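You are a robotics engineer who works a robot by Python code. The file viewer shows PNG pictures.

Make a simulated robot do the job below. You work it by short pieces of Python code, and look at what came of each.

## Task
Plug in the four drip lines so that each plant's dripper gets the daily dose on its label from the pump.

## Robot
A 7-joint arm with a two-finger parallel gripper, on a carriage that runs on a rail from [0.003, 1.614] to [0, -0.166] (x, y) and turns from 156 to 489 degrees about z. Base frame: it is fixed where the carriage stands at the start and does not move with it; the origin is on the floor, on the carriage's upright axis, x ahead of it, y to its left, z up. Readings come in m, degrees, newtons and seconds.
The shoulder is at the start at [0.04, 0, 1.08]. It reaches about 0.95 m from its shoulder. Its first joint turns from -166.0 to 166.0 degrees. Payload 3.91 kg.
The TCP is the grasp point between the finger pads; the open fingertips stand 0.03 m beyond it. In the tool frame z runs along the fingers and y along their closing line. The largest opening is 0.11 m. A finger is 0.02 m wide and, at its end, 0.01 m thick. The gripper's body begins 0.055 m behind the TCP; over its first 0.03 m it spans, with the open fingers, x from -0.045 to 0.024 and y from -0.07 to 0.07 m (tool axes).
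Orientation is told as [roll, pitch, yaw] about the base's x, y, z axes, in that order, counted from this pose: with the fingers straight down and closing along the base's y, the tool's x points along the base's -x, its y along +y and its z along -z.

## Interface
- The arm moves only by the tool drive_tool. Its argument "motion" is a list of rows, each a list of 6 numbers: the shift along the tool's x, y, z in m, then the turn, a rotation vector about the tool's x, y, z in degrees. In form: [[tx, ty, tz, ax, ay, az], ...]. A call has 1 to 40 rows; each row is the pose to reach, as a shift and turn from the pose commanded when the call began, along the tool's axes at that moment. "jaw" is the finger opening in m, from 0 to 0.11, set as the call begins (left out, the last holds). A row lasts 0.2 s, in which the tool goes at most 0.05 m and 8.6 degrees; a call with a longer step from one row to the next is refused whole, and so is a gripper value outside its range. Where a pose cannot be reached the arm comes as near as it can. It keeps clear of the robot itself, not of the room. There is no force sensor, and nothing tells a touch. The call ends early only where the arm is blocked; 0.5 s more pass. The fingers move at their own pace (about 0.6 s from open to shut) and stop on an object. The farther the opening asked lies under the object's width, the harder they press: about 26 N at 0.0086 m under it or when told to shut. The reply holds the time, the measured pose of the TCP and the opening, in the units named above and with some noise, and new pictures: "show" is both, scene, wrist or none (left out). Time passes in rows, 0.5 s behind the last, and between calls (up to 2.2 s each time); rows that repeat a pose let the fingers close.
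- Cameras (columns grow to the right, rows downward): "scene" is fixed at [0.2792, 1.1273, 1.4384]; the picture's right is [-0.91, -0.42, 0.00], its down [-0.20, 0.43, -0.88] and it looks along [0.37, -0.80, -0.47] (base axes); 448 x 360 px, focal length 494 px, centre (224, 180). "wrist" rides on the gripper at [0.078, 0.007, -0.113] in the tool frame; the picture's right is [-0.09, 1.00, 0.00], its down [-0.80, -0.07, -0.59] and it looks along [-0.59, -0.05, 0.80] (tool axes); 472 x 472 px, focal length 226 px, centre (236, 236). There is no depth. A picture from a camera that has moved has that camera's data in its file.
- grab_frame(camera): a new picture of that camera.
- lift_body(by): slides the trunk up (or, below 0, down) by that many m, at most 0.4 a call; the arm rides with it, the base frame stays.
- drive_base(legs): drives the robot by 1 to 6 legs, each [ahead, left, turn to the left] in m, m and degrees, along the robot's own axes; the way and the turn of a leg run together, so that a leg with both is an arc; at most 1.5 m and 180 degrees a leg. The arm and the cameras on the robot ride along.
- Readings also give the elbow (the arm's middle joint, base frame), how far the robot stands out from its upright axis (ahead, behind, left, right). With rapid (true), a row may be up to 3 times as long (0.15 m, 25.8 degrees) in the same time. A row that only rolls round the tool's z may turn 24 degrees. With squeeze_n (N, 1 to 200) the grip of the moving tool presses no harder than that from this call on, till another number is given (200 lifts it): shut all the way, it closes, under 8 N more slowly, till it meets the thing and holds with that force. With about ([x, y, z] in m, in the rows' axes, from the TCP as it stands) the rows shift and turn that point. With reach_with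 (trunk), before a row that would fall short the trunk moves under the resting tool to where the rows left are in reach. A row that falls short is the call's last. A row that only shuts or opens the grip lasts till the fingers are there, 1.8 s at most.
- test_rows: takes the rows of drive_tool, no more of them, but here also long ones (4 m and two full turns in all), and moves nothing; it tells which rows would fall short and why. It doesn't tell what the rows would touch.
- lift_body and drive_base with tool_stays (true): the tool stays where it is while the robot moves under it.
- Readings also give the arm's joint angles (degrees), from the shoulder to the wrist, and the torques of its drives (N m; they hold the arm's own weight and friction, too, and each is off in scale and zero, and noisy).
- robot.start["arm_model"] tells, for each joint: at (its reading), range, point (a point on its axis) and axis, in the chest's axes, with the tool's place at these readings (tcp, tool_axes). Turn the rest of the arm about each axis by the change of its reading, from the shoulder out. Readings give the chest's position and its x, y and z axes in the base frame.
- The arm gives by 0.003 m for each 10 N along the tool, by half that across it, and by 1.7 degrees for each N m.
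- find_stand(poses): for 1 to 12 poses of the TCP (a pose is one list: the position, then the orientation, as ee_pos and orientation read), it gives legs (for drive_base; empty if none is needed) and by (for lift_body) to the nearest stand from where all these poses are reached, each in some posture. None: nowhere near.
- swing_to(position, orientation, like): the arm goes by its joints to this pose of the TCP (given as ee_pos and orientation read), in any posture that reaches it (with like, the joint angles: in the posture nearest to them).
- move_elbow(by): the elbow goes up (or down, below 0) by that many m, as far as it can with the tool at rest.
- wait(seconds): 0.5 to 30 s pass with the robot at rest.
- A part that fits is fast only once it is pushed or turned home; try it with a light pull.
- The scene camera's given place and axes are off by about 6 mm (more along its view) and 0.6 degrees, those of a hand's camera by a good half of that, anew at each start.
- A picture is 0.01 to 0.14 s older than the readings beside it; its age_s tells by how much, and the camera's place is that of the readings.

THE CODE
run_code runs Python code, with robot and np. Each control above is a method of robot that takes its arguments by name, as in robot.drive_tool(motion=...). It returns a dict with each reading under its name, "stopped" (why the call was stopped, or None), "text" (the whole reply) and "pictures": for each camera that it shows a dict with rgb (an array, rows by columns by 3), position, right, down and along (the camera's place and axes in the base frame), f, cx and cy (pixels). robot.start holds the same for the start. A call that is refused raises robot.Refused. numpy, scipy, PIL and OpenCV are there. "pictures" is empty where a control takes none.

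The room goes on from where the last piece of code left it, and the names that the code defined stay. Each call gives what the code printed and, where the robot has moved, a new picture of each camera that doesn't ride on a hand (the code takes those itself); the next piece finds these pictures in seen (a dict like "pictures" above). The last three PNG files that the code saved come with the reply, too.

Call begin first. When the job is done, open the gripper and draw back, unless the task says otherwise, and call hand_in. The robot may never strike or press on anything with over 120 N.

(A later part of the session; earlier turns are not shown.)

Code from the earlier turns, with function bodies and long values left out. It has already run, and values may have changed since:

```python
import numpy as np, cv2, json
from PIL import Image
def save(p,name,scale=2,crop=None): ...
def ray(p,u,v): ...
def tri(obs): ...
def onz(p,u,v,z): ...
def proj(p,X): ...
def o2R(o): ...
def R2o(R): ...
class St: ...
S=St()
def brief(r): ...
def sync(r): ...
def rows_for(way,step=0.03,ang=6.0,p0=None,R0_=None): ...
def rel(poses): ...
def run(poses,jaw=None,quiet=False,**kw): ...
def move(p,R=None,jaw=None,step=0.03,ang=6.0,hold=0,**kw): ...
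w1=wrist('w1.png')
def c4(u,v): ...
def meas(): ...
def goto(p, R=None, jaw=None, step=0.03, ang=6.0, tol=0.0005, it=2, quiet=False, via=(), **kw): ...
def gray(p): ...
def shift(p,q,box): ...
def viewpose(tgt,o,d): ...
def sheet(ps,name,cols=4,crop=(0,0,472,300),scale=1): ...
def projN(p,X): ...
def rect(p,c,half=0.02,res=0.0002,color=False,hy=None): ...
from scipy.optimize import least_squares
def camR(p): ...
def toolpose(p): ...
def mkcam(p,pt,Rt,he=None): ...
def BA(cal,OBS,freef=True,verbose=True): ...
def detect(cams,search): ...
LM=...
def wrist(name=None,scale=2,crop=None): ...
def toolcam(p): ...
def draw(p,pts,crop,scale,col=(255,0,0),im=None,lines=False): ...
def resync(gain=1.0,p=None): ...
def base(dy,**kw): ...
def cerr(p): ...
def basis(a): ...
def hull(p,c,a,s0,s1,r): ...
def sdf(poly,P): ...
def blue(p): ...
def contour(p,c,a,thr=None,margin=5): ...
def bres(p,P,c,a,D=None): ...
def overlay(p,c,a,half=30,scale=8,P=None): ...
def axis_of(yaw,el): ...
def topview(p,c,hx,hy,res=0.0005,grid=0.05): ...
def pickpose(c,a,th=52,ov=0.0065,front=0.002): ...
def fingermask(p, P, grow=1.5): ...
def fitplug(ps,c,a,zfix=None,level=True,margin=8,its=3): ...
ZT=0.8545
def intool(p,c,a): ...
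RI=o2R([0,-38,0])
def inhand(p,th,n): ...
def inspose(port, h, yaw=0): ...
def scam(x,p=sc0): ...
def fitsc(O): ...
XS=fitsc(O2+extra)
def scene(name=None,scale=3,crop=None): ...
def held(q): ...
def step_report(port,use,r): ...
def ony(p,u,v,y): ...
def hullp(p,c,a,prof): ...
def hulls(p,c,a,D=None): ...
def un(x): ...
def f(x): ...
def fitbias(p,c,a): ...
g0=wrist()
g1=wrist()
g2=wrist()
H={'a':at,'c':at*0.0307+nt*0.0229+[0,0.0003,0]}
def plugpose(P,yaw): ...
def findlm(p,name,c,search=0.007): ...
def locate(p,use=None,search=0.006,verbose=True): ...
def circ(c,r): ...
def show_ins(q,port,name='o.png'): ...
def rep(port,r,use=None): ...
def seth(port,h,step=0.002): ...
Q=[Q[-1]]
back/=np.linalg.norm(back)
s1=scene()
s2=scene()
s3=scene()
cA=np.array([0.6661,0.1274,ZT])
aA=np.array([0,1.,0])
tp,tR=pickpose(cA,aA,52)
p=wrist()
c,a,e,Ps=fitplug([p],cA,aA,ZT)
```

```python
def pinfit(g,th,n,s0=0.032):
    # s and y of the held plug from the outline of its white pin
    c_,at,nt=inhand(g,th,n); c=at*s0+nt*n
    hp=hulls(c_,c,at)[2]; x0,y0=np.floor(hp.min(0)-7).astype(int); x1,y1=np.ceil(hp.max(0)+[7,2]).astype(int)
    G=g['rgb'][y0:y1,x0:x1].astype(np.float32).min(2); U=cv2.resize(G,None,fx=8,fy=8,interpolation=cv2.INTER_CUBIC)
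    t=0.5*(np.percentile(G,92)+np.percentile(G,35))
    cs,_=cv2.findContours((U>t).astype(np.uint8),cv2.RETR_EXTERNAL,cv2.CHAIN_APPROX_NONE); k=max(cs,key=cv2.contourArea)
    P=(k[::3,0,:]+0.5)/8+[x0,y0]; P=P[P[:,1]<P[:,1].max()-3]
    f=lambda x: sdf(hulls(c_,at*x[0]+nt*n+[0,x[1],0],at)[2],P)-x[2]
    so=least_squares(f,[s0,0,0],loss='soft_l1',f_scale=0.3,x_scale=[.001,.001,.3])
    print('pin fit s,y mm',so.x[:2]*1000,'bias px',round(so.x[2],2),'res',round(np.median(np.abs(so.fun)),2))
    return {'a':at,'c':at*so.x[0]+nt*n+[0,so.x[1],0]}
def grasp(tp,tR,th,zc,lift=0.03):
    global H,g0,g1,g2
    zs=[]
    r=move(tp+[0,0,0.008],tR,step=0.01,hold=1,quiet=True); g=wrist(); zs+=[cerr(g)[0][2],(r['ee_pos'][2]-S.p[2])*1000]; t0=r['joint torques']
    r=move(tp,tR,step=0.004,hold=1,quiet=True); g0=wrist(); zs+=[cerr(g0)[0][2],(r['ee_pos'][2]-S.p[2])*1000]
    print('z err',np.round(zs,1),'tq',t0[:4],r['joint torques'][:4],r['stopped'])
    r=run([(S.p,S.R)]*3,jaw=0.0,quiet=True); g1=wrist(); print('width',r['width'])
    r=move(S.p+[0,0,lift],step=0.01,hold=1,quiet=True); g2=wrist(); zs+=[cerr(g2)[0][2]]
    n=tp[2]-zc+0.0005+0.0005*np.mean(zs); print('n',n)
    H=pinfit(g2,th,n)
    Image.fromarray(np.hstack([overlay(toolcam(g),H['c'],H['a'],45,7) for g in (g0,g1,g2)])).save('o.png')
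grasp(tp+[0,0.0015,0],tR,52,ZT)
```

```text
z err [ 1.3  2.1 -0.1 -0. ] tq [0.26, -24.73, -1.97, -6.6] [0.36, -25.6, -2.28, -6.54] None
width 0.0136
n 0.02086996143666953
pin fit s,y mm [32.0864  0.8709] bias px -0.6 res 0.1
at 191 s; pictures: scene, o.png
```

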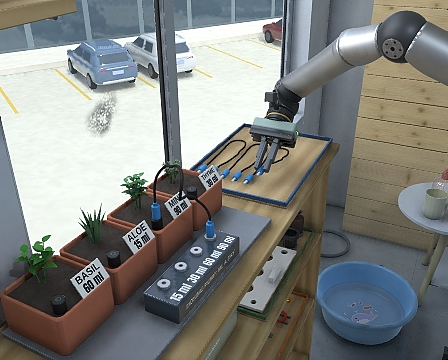

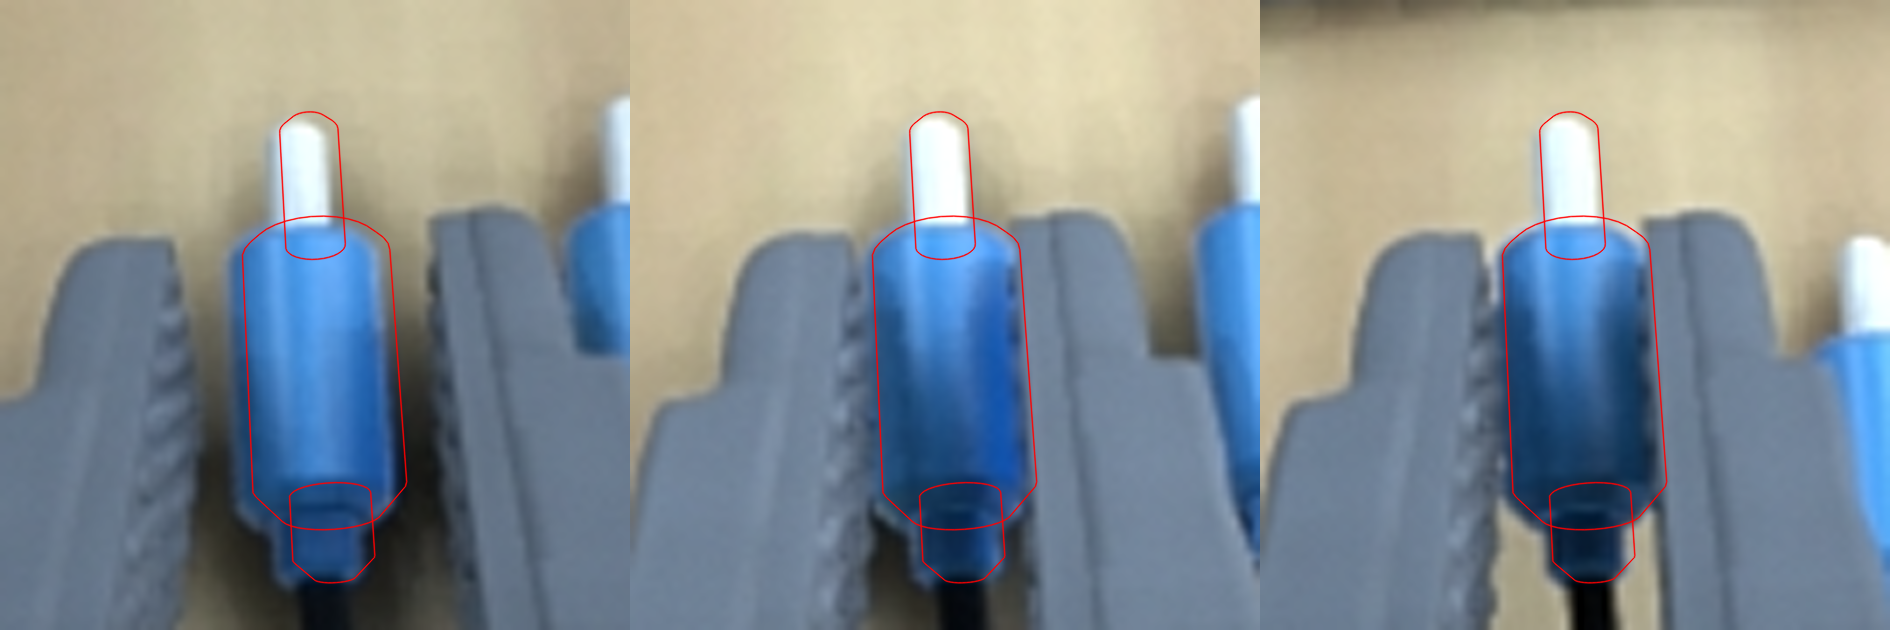

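```python
c_,at,nt=inhand(g2,52,0); H['c']=at*0.0313+nt*0.0207+[0,0.0003,0]
Ss=[]
for P in ([0.655,0.10,1.05],[0.64,0.12,1.18],[0.63,0.14,1.30]):
    r=move(P,step=0.015,hold=2); Ss.append(scene())
sheet(Ss,'s.png',3,(150,0,370,240),2.9)
```

```text
t 193.5 pos [0.6554, 0.0988, 1.05] ori [0.3, 52.3, -89.6] w 0.0136 q [4.6, 49.5, -23.2, 69.8, 63.6, 94.1, 52.5] stopped None
   err mm [ 0.4 -1.2  0. ] deg [ 0.3  -0.18  0.16]
t 195.8 pos [0.6397, 0.1199, 1.18] ori [0.4, 52.2, -89.6] w 0.0136 q [2.6, 39.7, -24.3, 65.9, 62.6, 100.9, 64.3] stopped None
   err mm [-0.3 -0.1  0. ] deg [ 0.2  -0.25  0.08]
t 198.1 pos [0.6305, 0.1409, 1.3022] ori [0.4, 52.2, -89.6] w 0.0135 q [2.6, 36.7, -24.7, 51.5, 65.8, 109.4, 79.8] stopped None
   err mm [0.5 0.9 2.2] deg [ 0.2  -0.25  0.08]
at 198 s; pictures: scene, s.png
```

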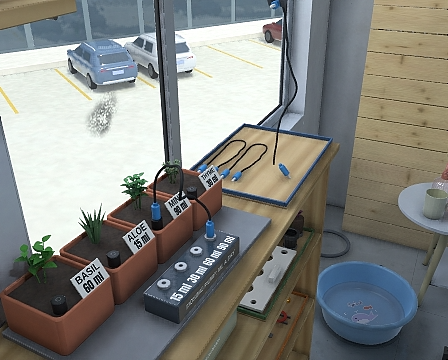

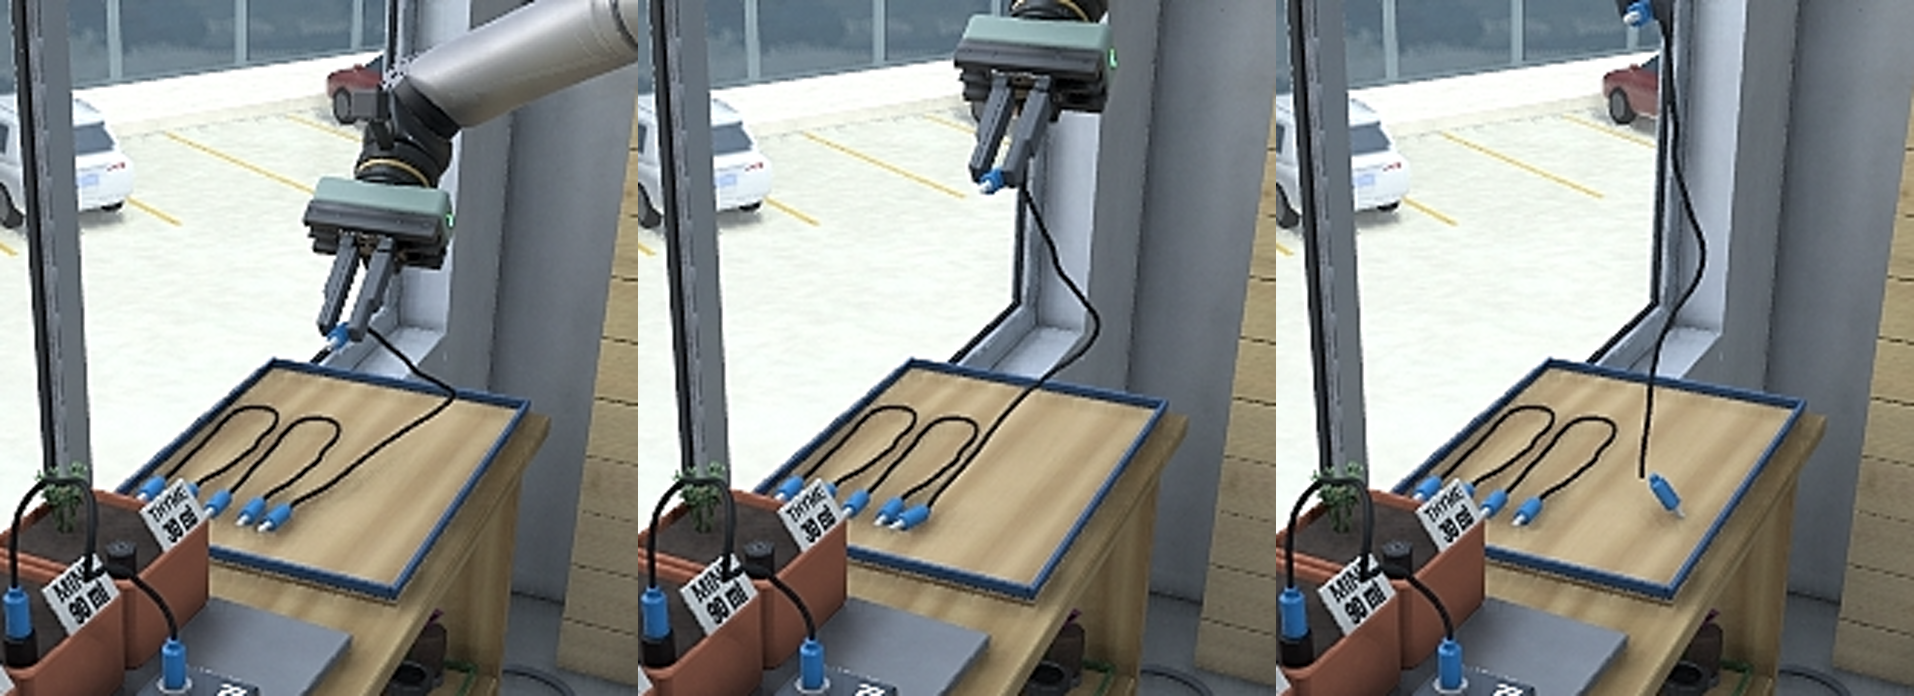

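```python
Ss=[Ss[-1]]
for i in range(4):
    S.last=robot.wait(seconds=0.7); Ss.append(scene())
sheet(Ss,'s.png',5,(245,100,315,200),5.4)
```

```text
at 203 s; pictures: scene, s.png
```

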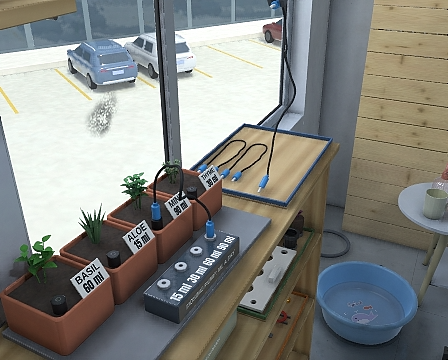

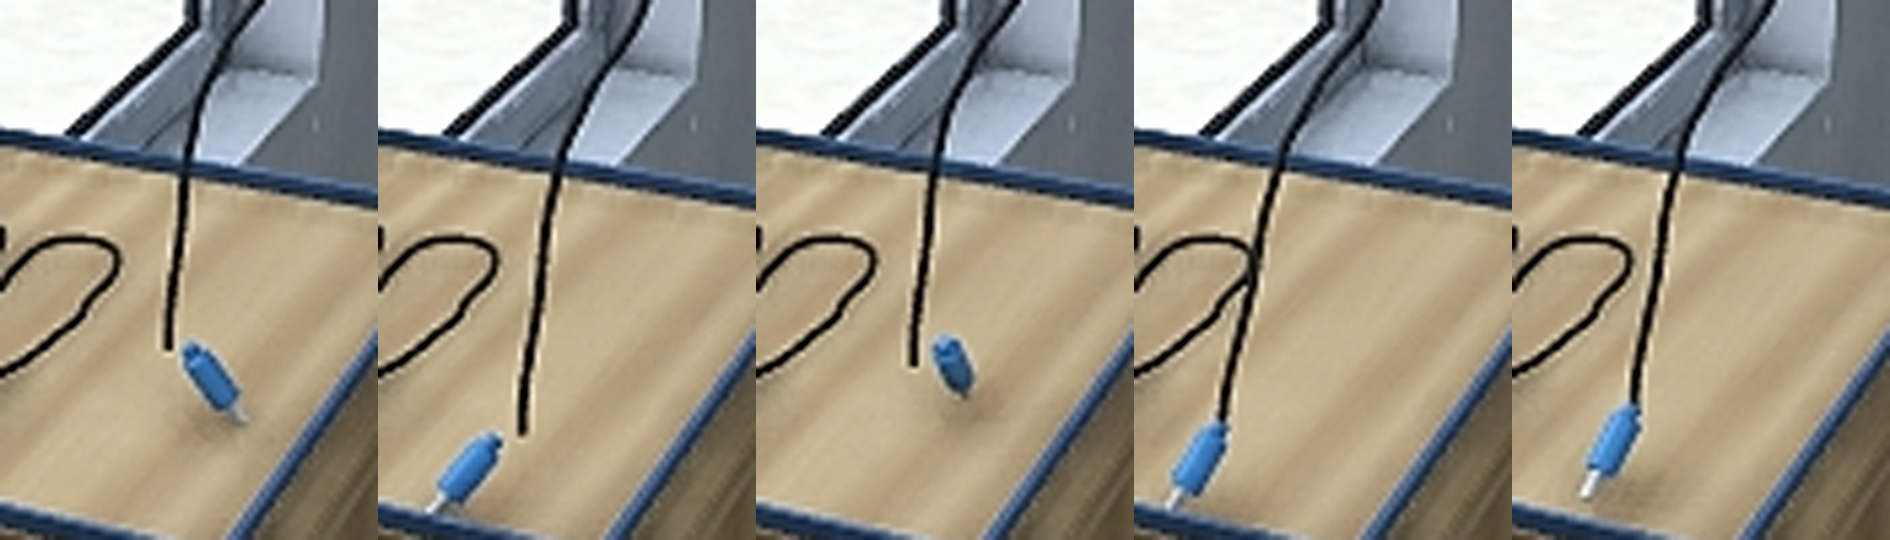

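```python
Ss=[]
for i in range(5):
    S.last=robot.wait(seconds=0.9); Ss.append(scene())
sheet(Ss,'s.png',5,(245,100,315,200),5.4)
```

```text
at 210 s; pictures: scene, s.png
```

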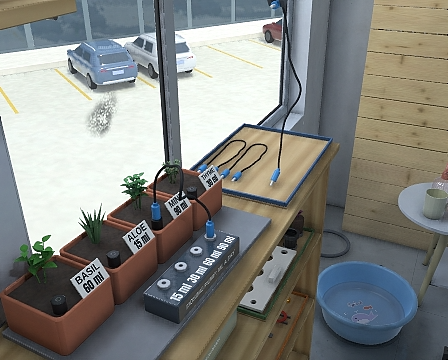

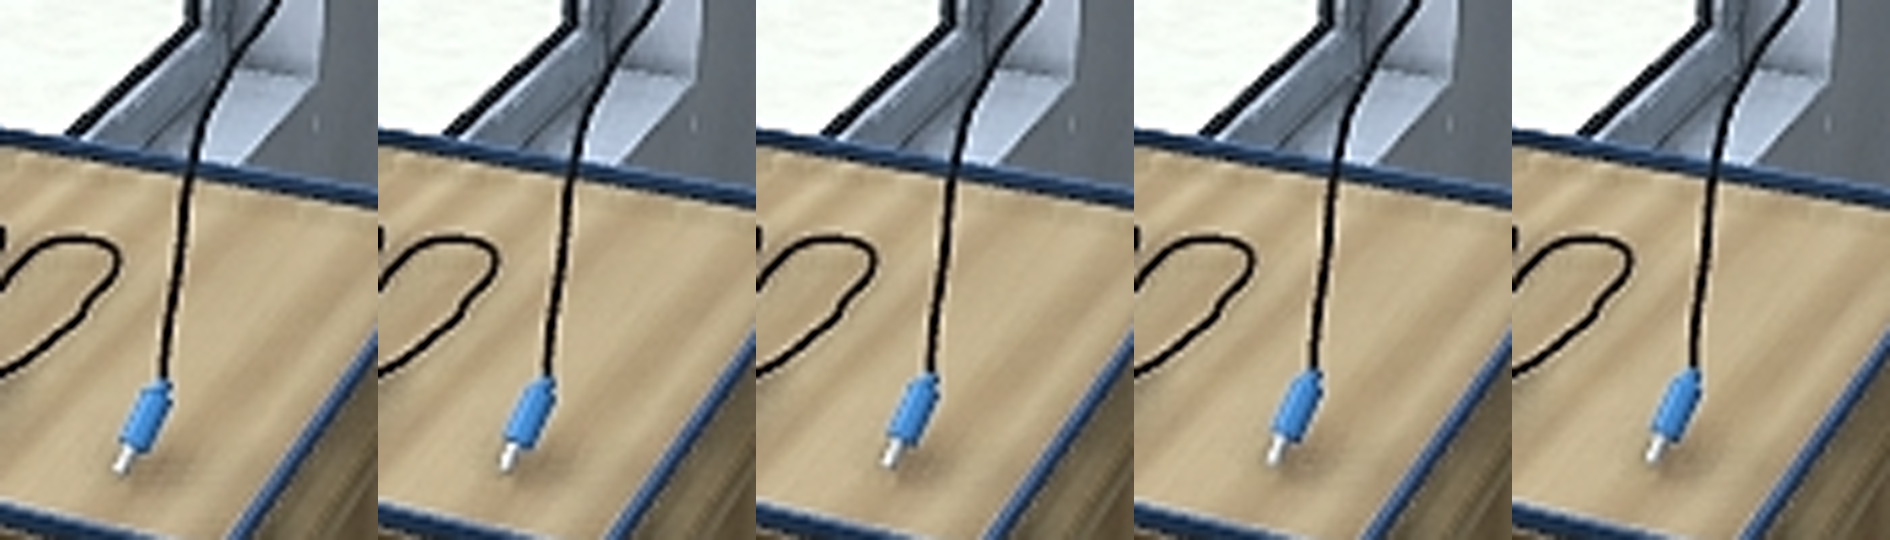

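```python
sA=scam(XS); o1,d1_=ray(sA,76,12); _,d2_=ray(sA,0,30); nrm=np.cross(d1_,d2_)
cw1=mkcam(w1,*toolpose(w1))
for u,v in [(800,476),(944,447),(800,468),(944,440)]:
    o,d=ray(cw1,u/2,v/2); X=o+d*((o1-o)@nrm)/(d@nrm); print(X, 'end',o1+d1_*(X[0]-o1[0])/d1_[0])
print(robot.test_rows(motion=rel([(np.array([0.55,0.14,1.32]),o2R([0,10,-45])),(np.array([0.44,0.14,1.27]),RI)]))['text'])
```

```text
[0.6573 0.7267 1.349 ] end [0.6573 0.7067 1.349 ]
[0.6516 1.3339 1.3512] end [0.6516 0.7131 1.3504]
[0.6852 0.7821 1.3423] end [0.6852 0.675  1.3422]
[0.6841 1.4428 1.3434] end [0.6841 0.6763 1.3425]
every row is in reach
at 210 s; pictures: scene
```

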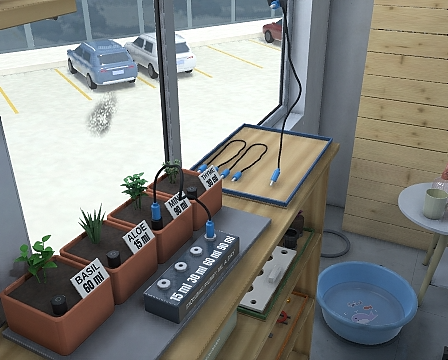

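```python
r=move([0.60,0.14,1.33],o2R([0,40,-80]),step=0.008,ang=3,quiet=True)
r=move([0.50,0.14,1.32],o2R([0,10,-50]),step=0.01,ang=4,quiet=True); s1=scene()
r=move([0.44,0.16,1.27],RI,step=0.01,ang=4,hold=3); s2=scene()
sheet([s1,s2],'s.png',2,(180,0,448,300),3)
```

```text
t 218.7 pos [0.4402, 0.1581, 1.2706] ori [0.2, -38.0, -0.2] w 0.0136 q [-13.6, -18.7, -5.0, 117.5, -10.1, 43.9, 13.8] stopped None
   err mm [ 0.2 -1.9  0.6] deg [ 0.16 -0.   -0.08]
at 219 s; pictures: scene, s.png
```

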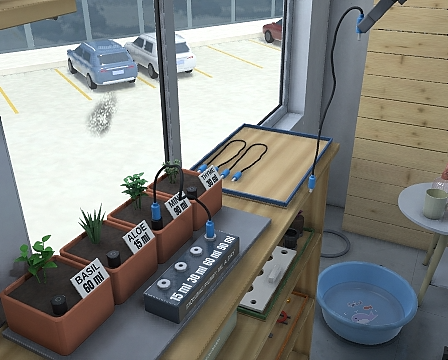

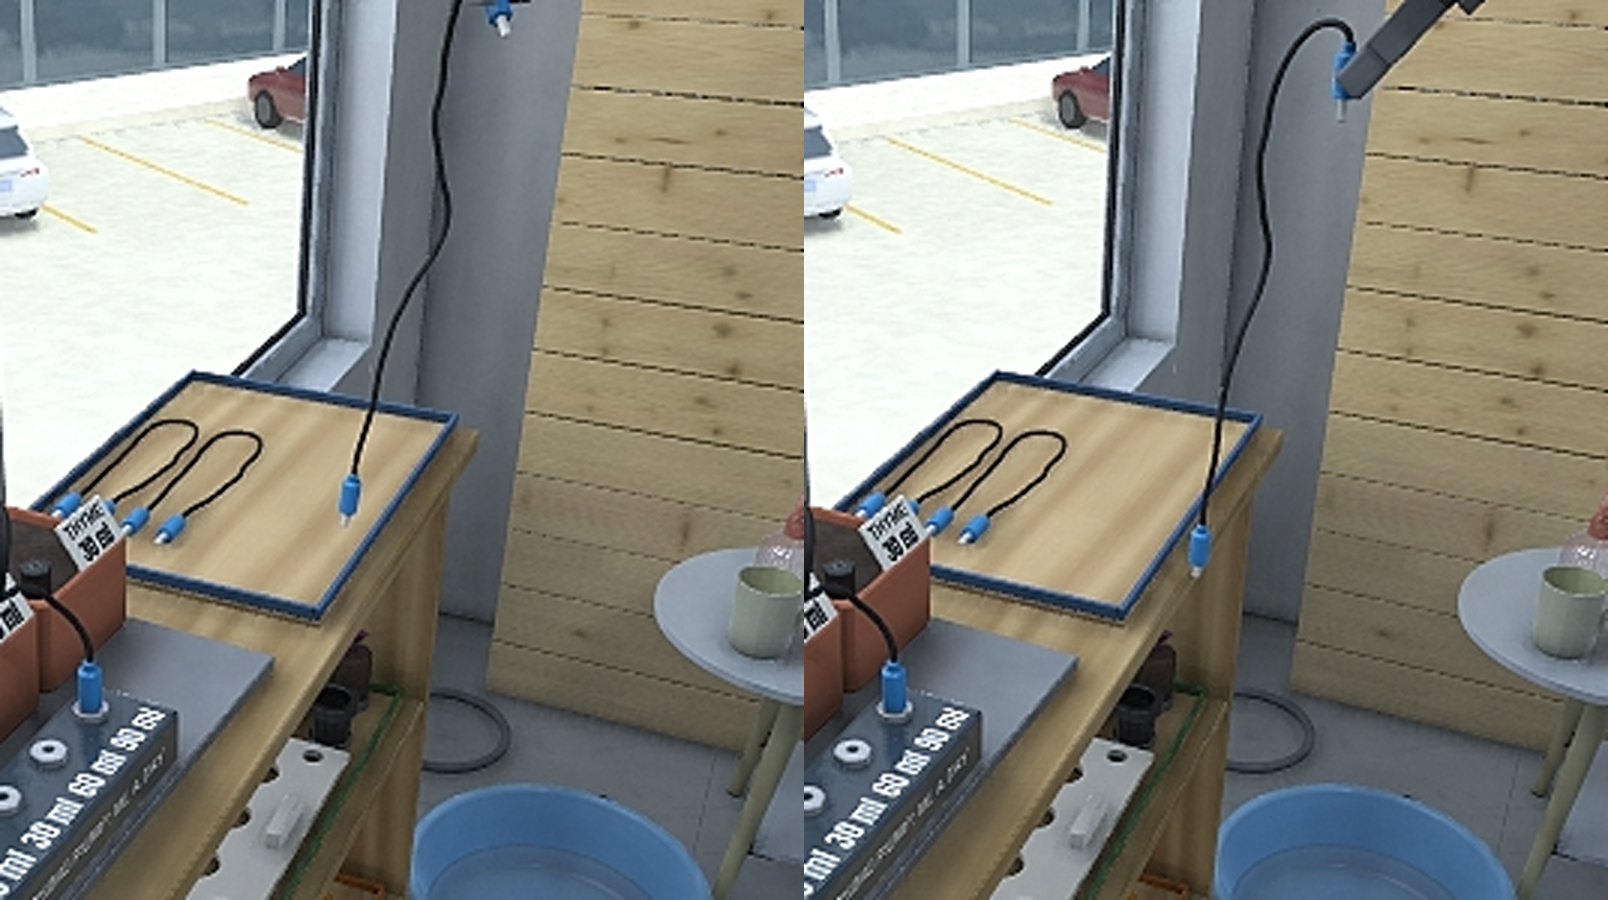

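```python
base(0.55)
r=move([0.46,0.88,1.27],o2R([0,-25,0]),step=0.012,ang=3,hold=3)
p=wrist('w.png',3,(0,0,472,300))
Image.fromarray(topview(p,[0.70,0.90,0.845],0.22,0.35,res=0.0007)).save('top.png')
```

```text
t 224.3 pos [0.4409, 0.7194, 1.2709] ori [0.1, -38.0, 0.8] w 0.0136 q [-13.8, -18.7, -5.3, 117.5, -9.8, 43.8, 13.2] stopped None
[0.0037, 0.6779, 1.0] [0.0022, 0.6784, 1.0783]
t 228.4 pos [0.4599, 0.88, 1.2702] ori [0.2, -24.8, 0.1] w 0.0136 q [-18.3, -1.9, 11.2, 98.4, -13.4, 62.3, 34.6] stopped None
   err mm [-0.1  0.   0.2] deg [0.18 0.2  0.18]
at 228 s; pictures: scene, w.png, top.png
```

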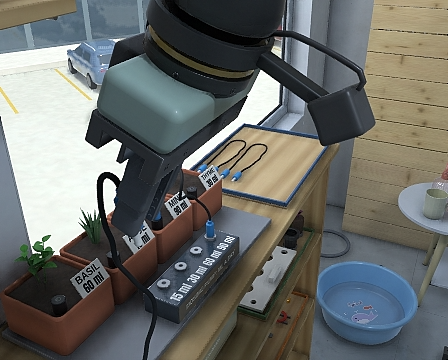

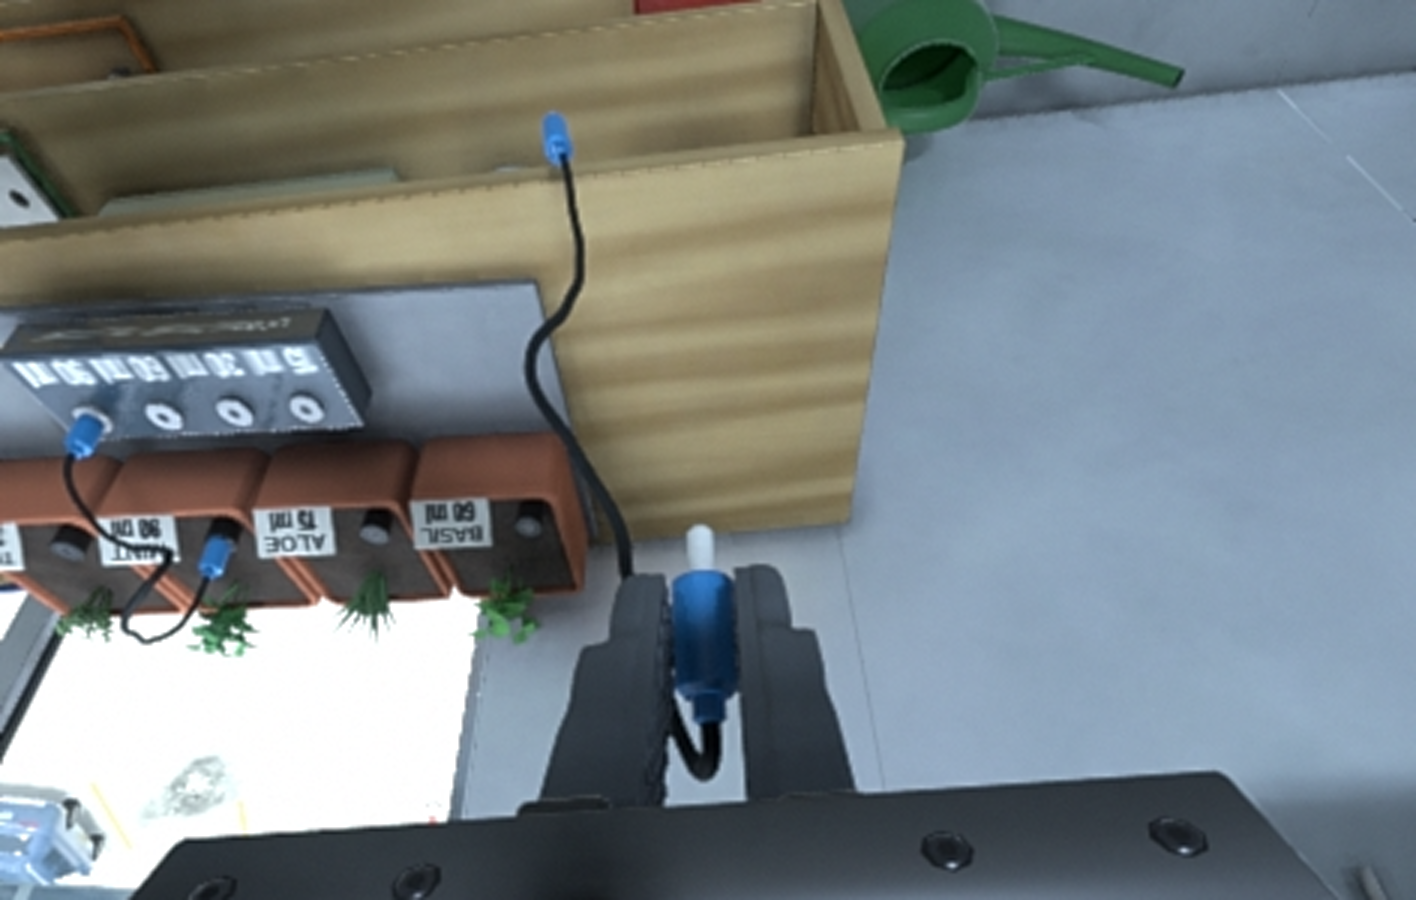

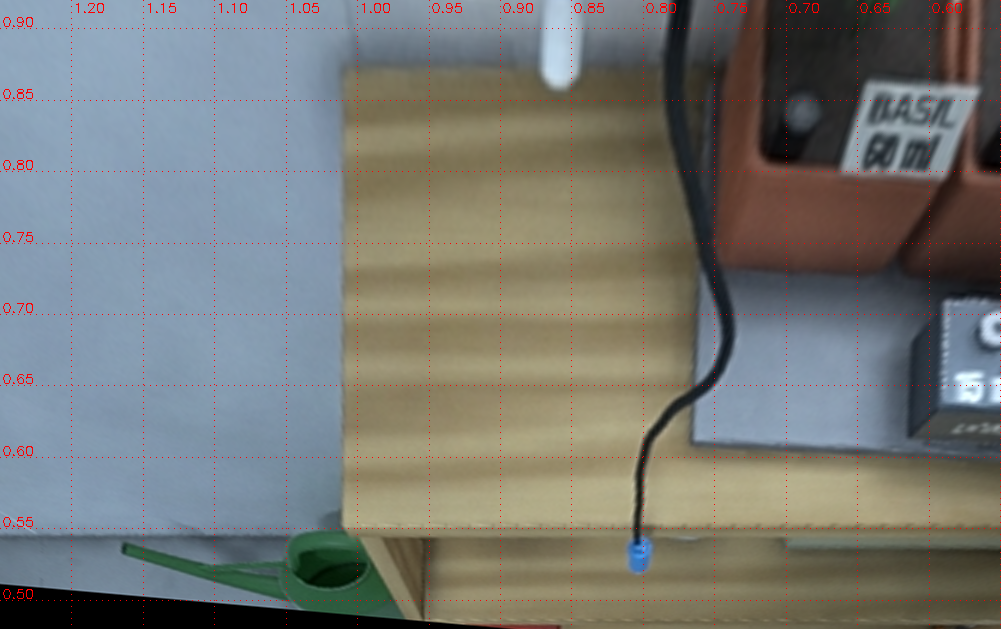

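```python
r=move([0.48,0.90,1.285],o2R([0,-25,0]),step=0.005,quiet=True)
S.last=robot.wait(seconds=8)
Ws=[wrist()]
r=move([0.56,0.91,1.28],o2R([0,-25,0]),step=0.006,quiet=True); S.last=robot.wait(seconds=2); Ws.append(wrist())
r=move([0.565,0.885,1.24],o2R([0,-25,0]),step=0.006,quiet=True,hold=2); Ws.append(wrist())
r=move([0.575,0.81,1.17],o2R([0,-25,0]),step=0.008,hold=2); Ws.append(wrist())
sheet(Ws,'w.png',2,(0,0,472,300),2)
```

```text
t 250.8 pos [0.5744, 0.8089, 1.1678] ori [0.2, -24.8, 0.1] w 0.0136 q [-8.6, 11.9, 7.4, 98.4, -11.4, 46.4, 22.7] stopped None
   err mm [-0.6 -1.1 -2.2] deg [0.18 0.2  0.18]
at 251 s; pictures: scene, w.png
```

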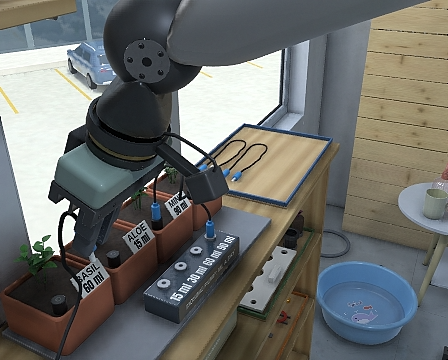

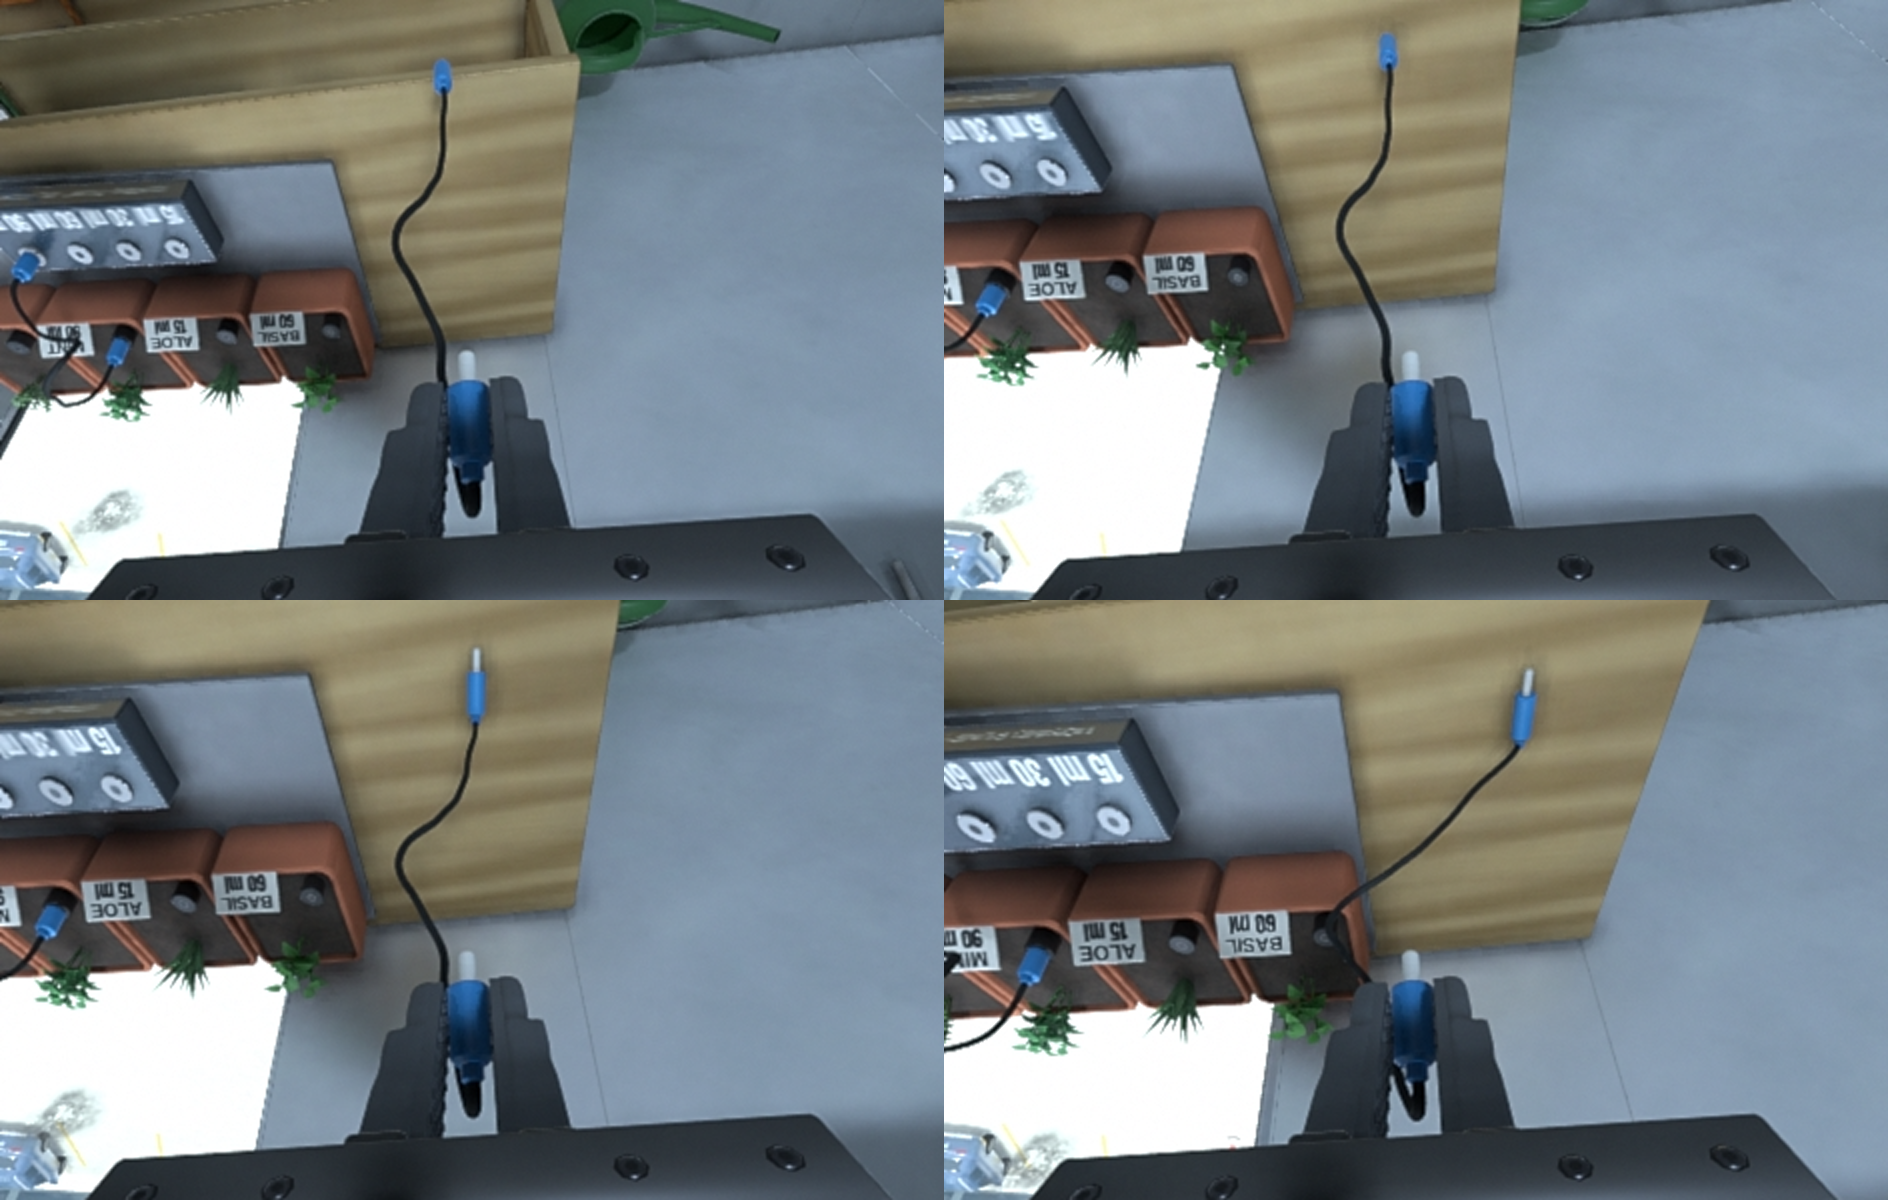

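```python
Ws=[];Ss=[]
for P,yw in [([0.63,0.70,1.10],-10),([0.68,0.63,1.06],-25),([0.735,0.606,1.02],-25)]:
    r=move(*plugpose(P,yw),step=0.008,ang=3,hold=2); Ss.append(scene()); Ws.append(wrist())
sheet(Ss,'s.png',3,(0,60,260,360),2.5); sheet(Ws,'w.png',3,(0,0,472,300),1.35)
q=locate(Ws[-1]); print(cerr(q))
```

```text
t 254.3 pos [0.6099, 0.7045, 1.1297] ori [0.1, -37.8, -10.0] w 0.0136 q [-6.1, 12.2, -1.6, 108.3, -22.4, 24.4, 33.1] stopped None
   err mm [ 0.3  1.2 -1.6] deg [0.11 0.18 0.06]
t 257.2 pos [0.6609, 0.6384, 1.0915] ori [0.0, -37.6, -24.9] w 0.0136 q [-8.5, 23.0, -10.7, 99.8, -27.3, 25.5, 47.3] stopped None
   err mm [-0.2 -0.1  0.2] deg [0.17 0.36 0.1 ]
t 259.7 pos [0.7152, 0.6138, 1.0494] ori [0.0, -37.6, -24.9] w 0.0136 q [-3.6, 33.2, -8.5, 90.2, -24.6, 23.9, 43.5] stopped None
   err mm [-0.9 -0.7 -1.9] deg [0.17 0.36 0.1 ]
loc [('p60', 0.99, [0.03, -0.01]), ('thyme', 0.96, [-0.09, -0.04]), ('aloe', 0.97, [-0.06, 0.06]), ('basil', 0.91, [0.02, -0.02])] shift [ 0.2  0.3 -0.1] [ 0.03 -0.03 -0.03]
(array([-0.1,  0.2, -1.1]), array([0.17, 0.2 , 0.13]))
at 260 s; pictures: scene, s.png, w.png
```

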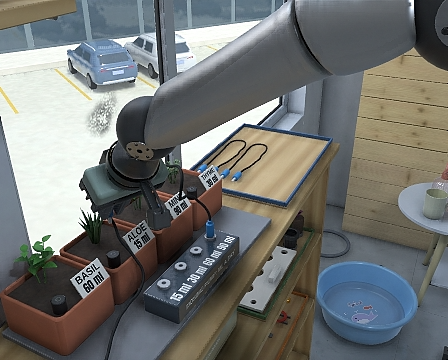

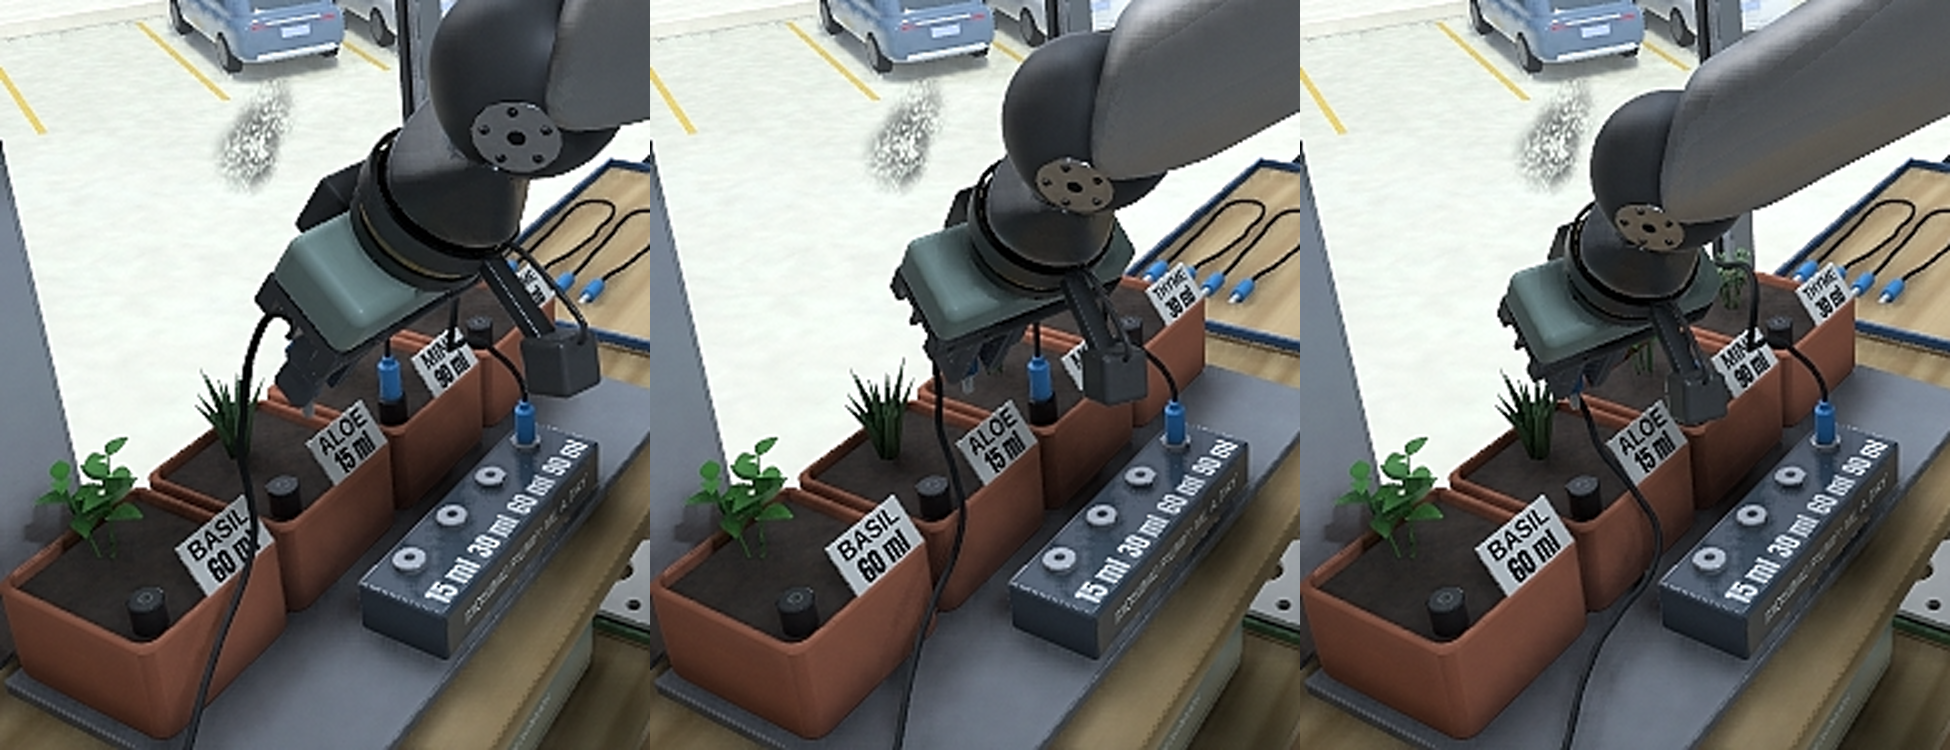

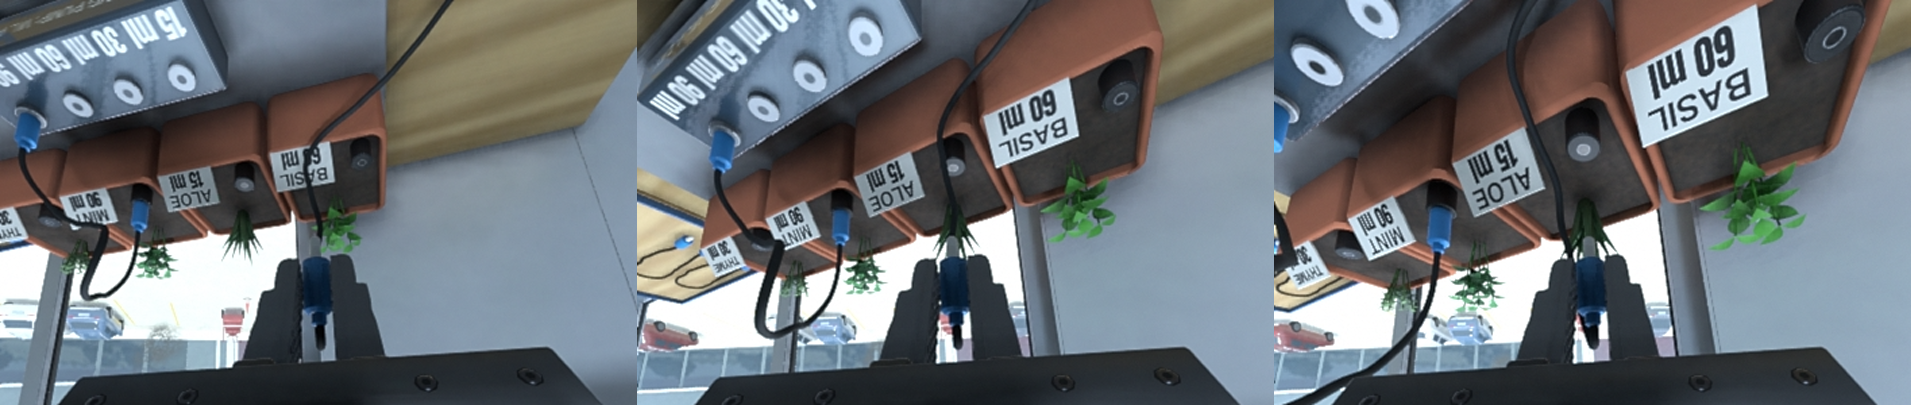

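```python
def tubetri(p1,L1,p2,L2,rng=(0.03,0.6)):
    L2=np.array(L2,float);A=L2[:-1];d=L2[1:]-A
    for u,v in L1:
        o,dr=ray(p1,u,v); ts=np.arange(*rng,0.0005); X=o+ts[:,None]*dr; uv=projN(p2,X)
        w=uv[:,None]-A[None]; t=np.clip((w*d).sum(-1)/(d*d).sum(-1),0,1); e=np.linalg.norm(w-t[...,None]*d,axis=-1).min(1)
        k=[i for i in range(1,len(e)-1) if e[i]<=e[i-1] and e[i]<e[i+1] and e[i]<1.5]
        print((u,v),[np.round(X[i],3).tolist() for i in k])
tubetri(Ws[-1],[(213,185),(208,141),(190,96),(175,44),(186,4)],Ss[-1],[(108,205),(113,220),(124,243),(142,268),(140,288),(116,324),(110,360)])
save(Ss[-1],'s.png',6,(60,150,220,360)); save(Ws[-1],'w.png',3,(0,0,472,300))
```

```text
(213, 185) [[0.76, 0.572, 0.99]]
(208, 141) [[0.736, 0.584, 0.964]]
(190, 96) [[0.722, 0.577, 0.926]]
(175, 44) [[0.739, 0.542, 0.819]]
(186, 4) []
at 260 s; pictures: s.png, w.png
```

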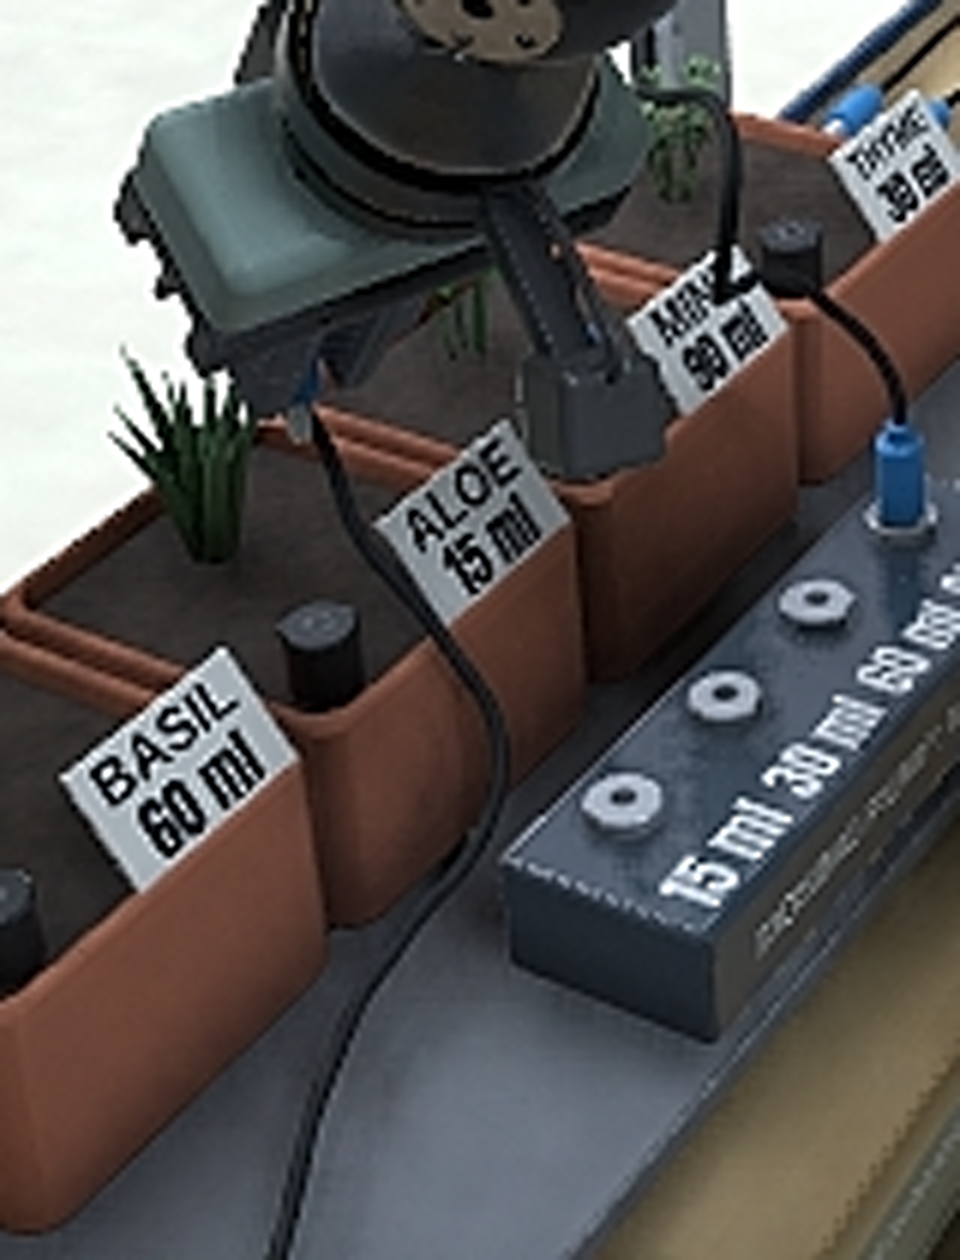

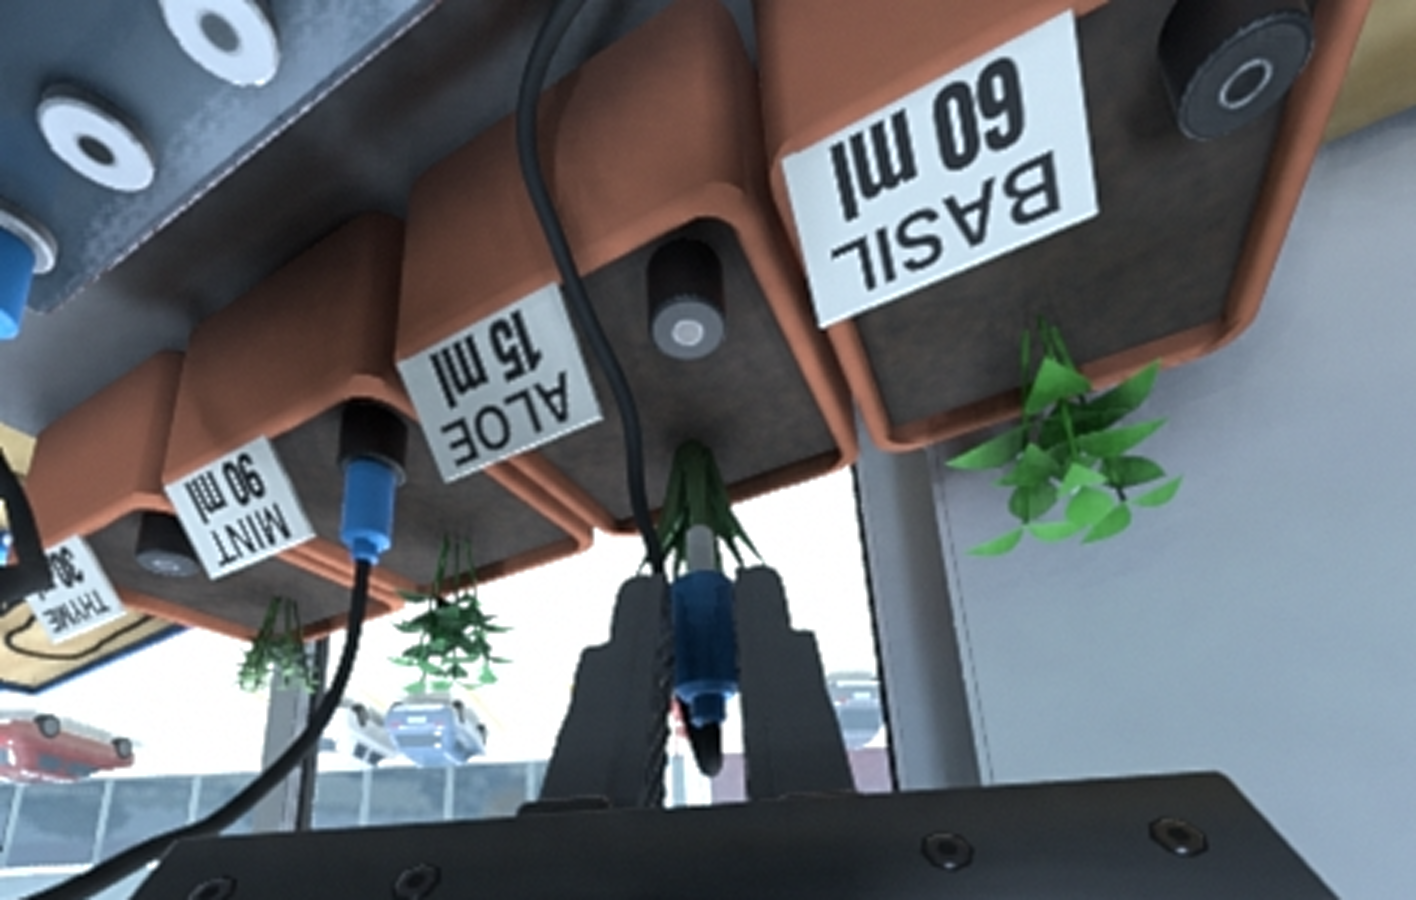

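```python
S.p=q['pt'].copy(); S.R=q['Rt'].copy()
r=move(*inspose('aloe',0.045,-20),step=0.006,hold=2,quiet=True)
p=wrist(); q=locate(p); print(cerr(q)); w_a=p
c,a=held(q); d=LM['aloe']-c; d[2]+=0.022
r=move(S.p+d,step=0.005,hold=2); print(r['joint torques'])
p=wrist(); q=locate(p); print(cerr(q)); show_ins(q,'aloe')
sheet([w_a,p],'w.png',2,(0,0,472,300),2)
```

```text
loc [('p30', 0.94, [0.01, -0.16]), ('thyme', 0.96, [0.44, 0.21]), ('aloe', 0.97, [-0.15, 0.36]), ('basil', 0.91, [-0.06, 0.08])] shift [-0.2  0.3  0.1] [ 0.1  -0.03 -0.01]
(array([1.2, 0.9, 0.7]), array([-0.22, -0.23, -0.36]))
t 263.0 pos [0.72, 0.6092, 0.9932] ori [-0.2, -38.3, -20.1] w 0.0136 q [-2.4, 37.7, -8.6, 92.6, -25.6, 14.8, 41.4] stopped None
   err mm [ 0.7 -0.4  0.1] deg [-0.25 -0.23 -0.22]
[0.68, -21.38, -1.1, -7.72, -0.26, -0.44, -0.03]
loc [('p30', 0.98, [0.08, 0.03]), ('thyme', 0.97, [-0.21, -0.1]), ('aloe', 0.94, [-0.33, 0.01]), ('basil', 0.9, [0.11, -0.07])] shift [ 0.9  1.3 -0.9] [ 0.04 -0.06 -0.02]
(array([1.7, 1. , 0.5]), array([-0.25, -0.23, -0.33]))
front face - port mm [ 0.5  0.1 21.8] axis [ 0.0041 -0.0044 -1.    ]
at 263 s; pictures: scene, o.png, w.png
```

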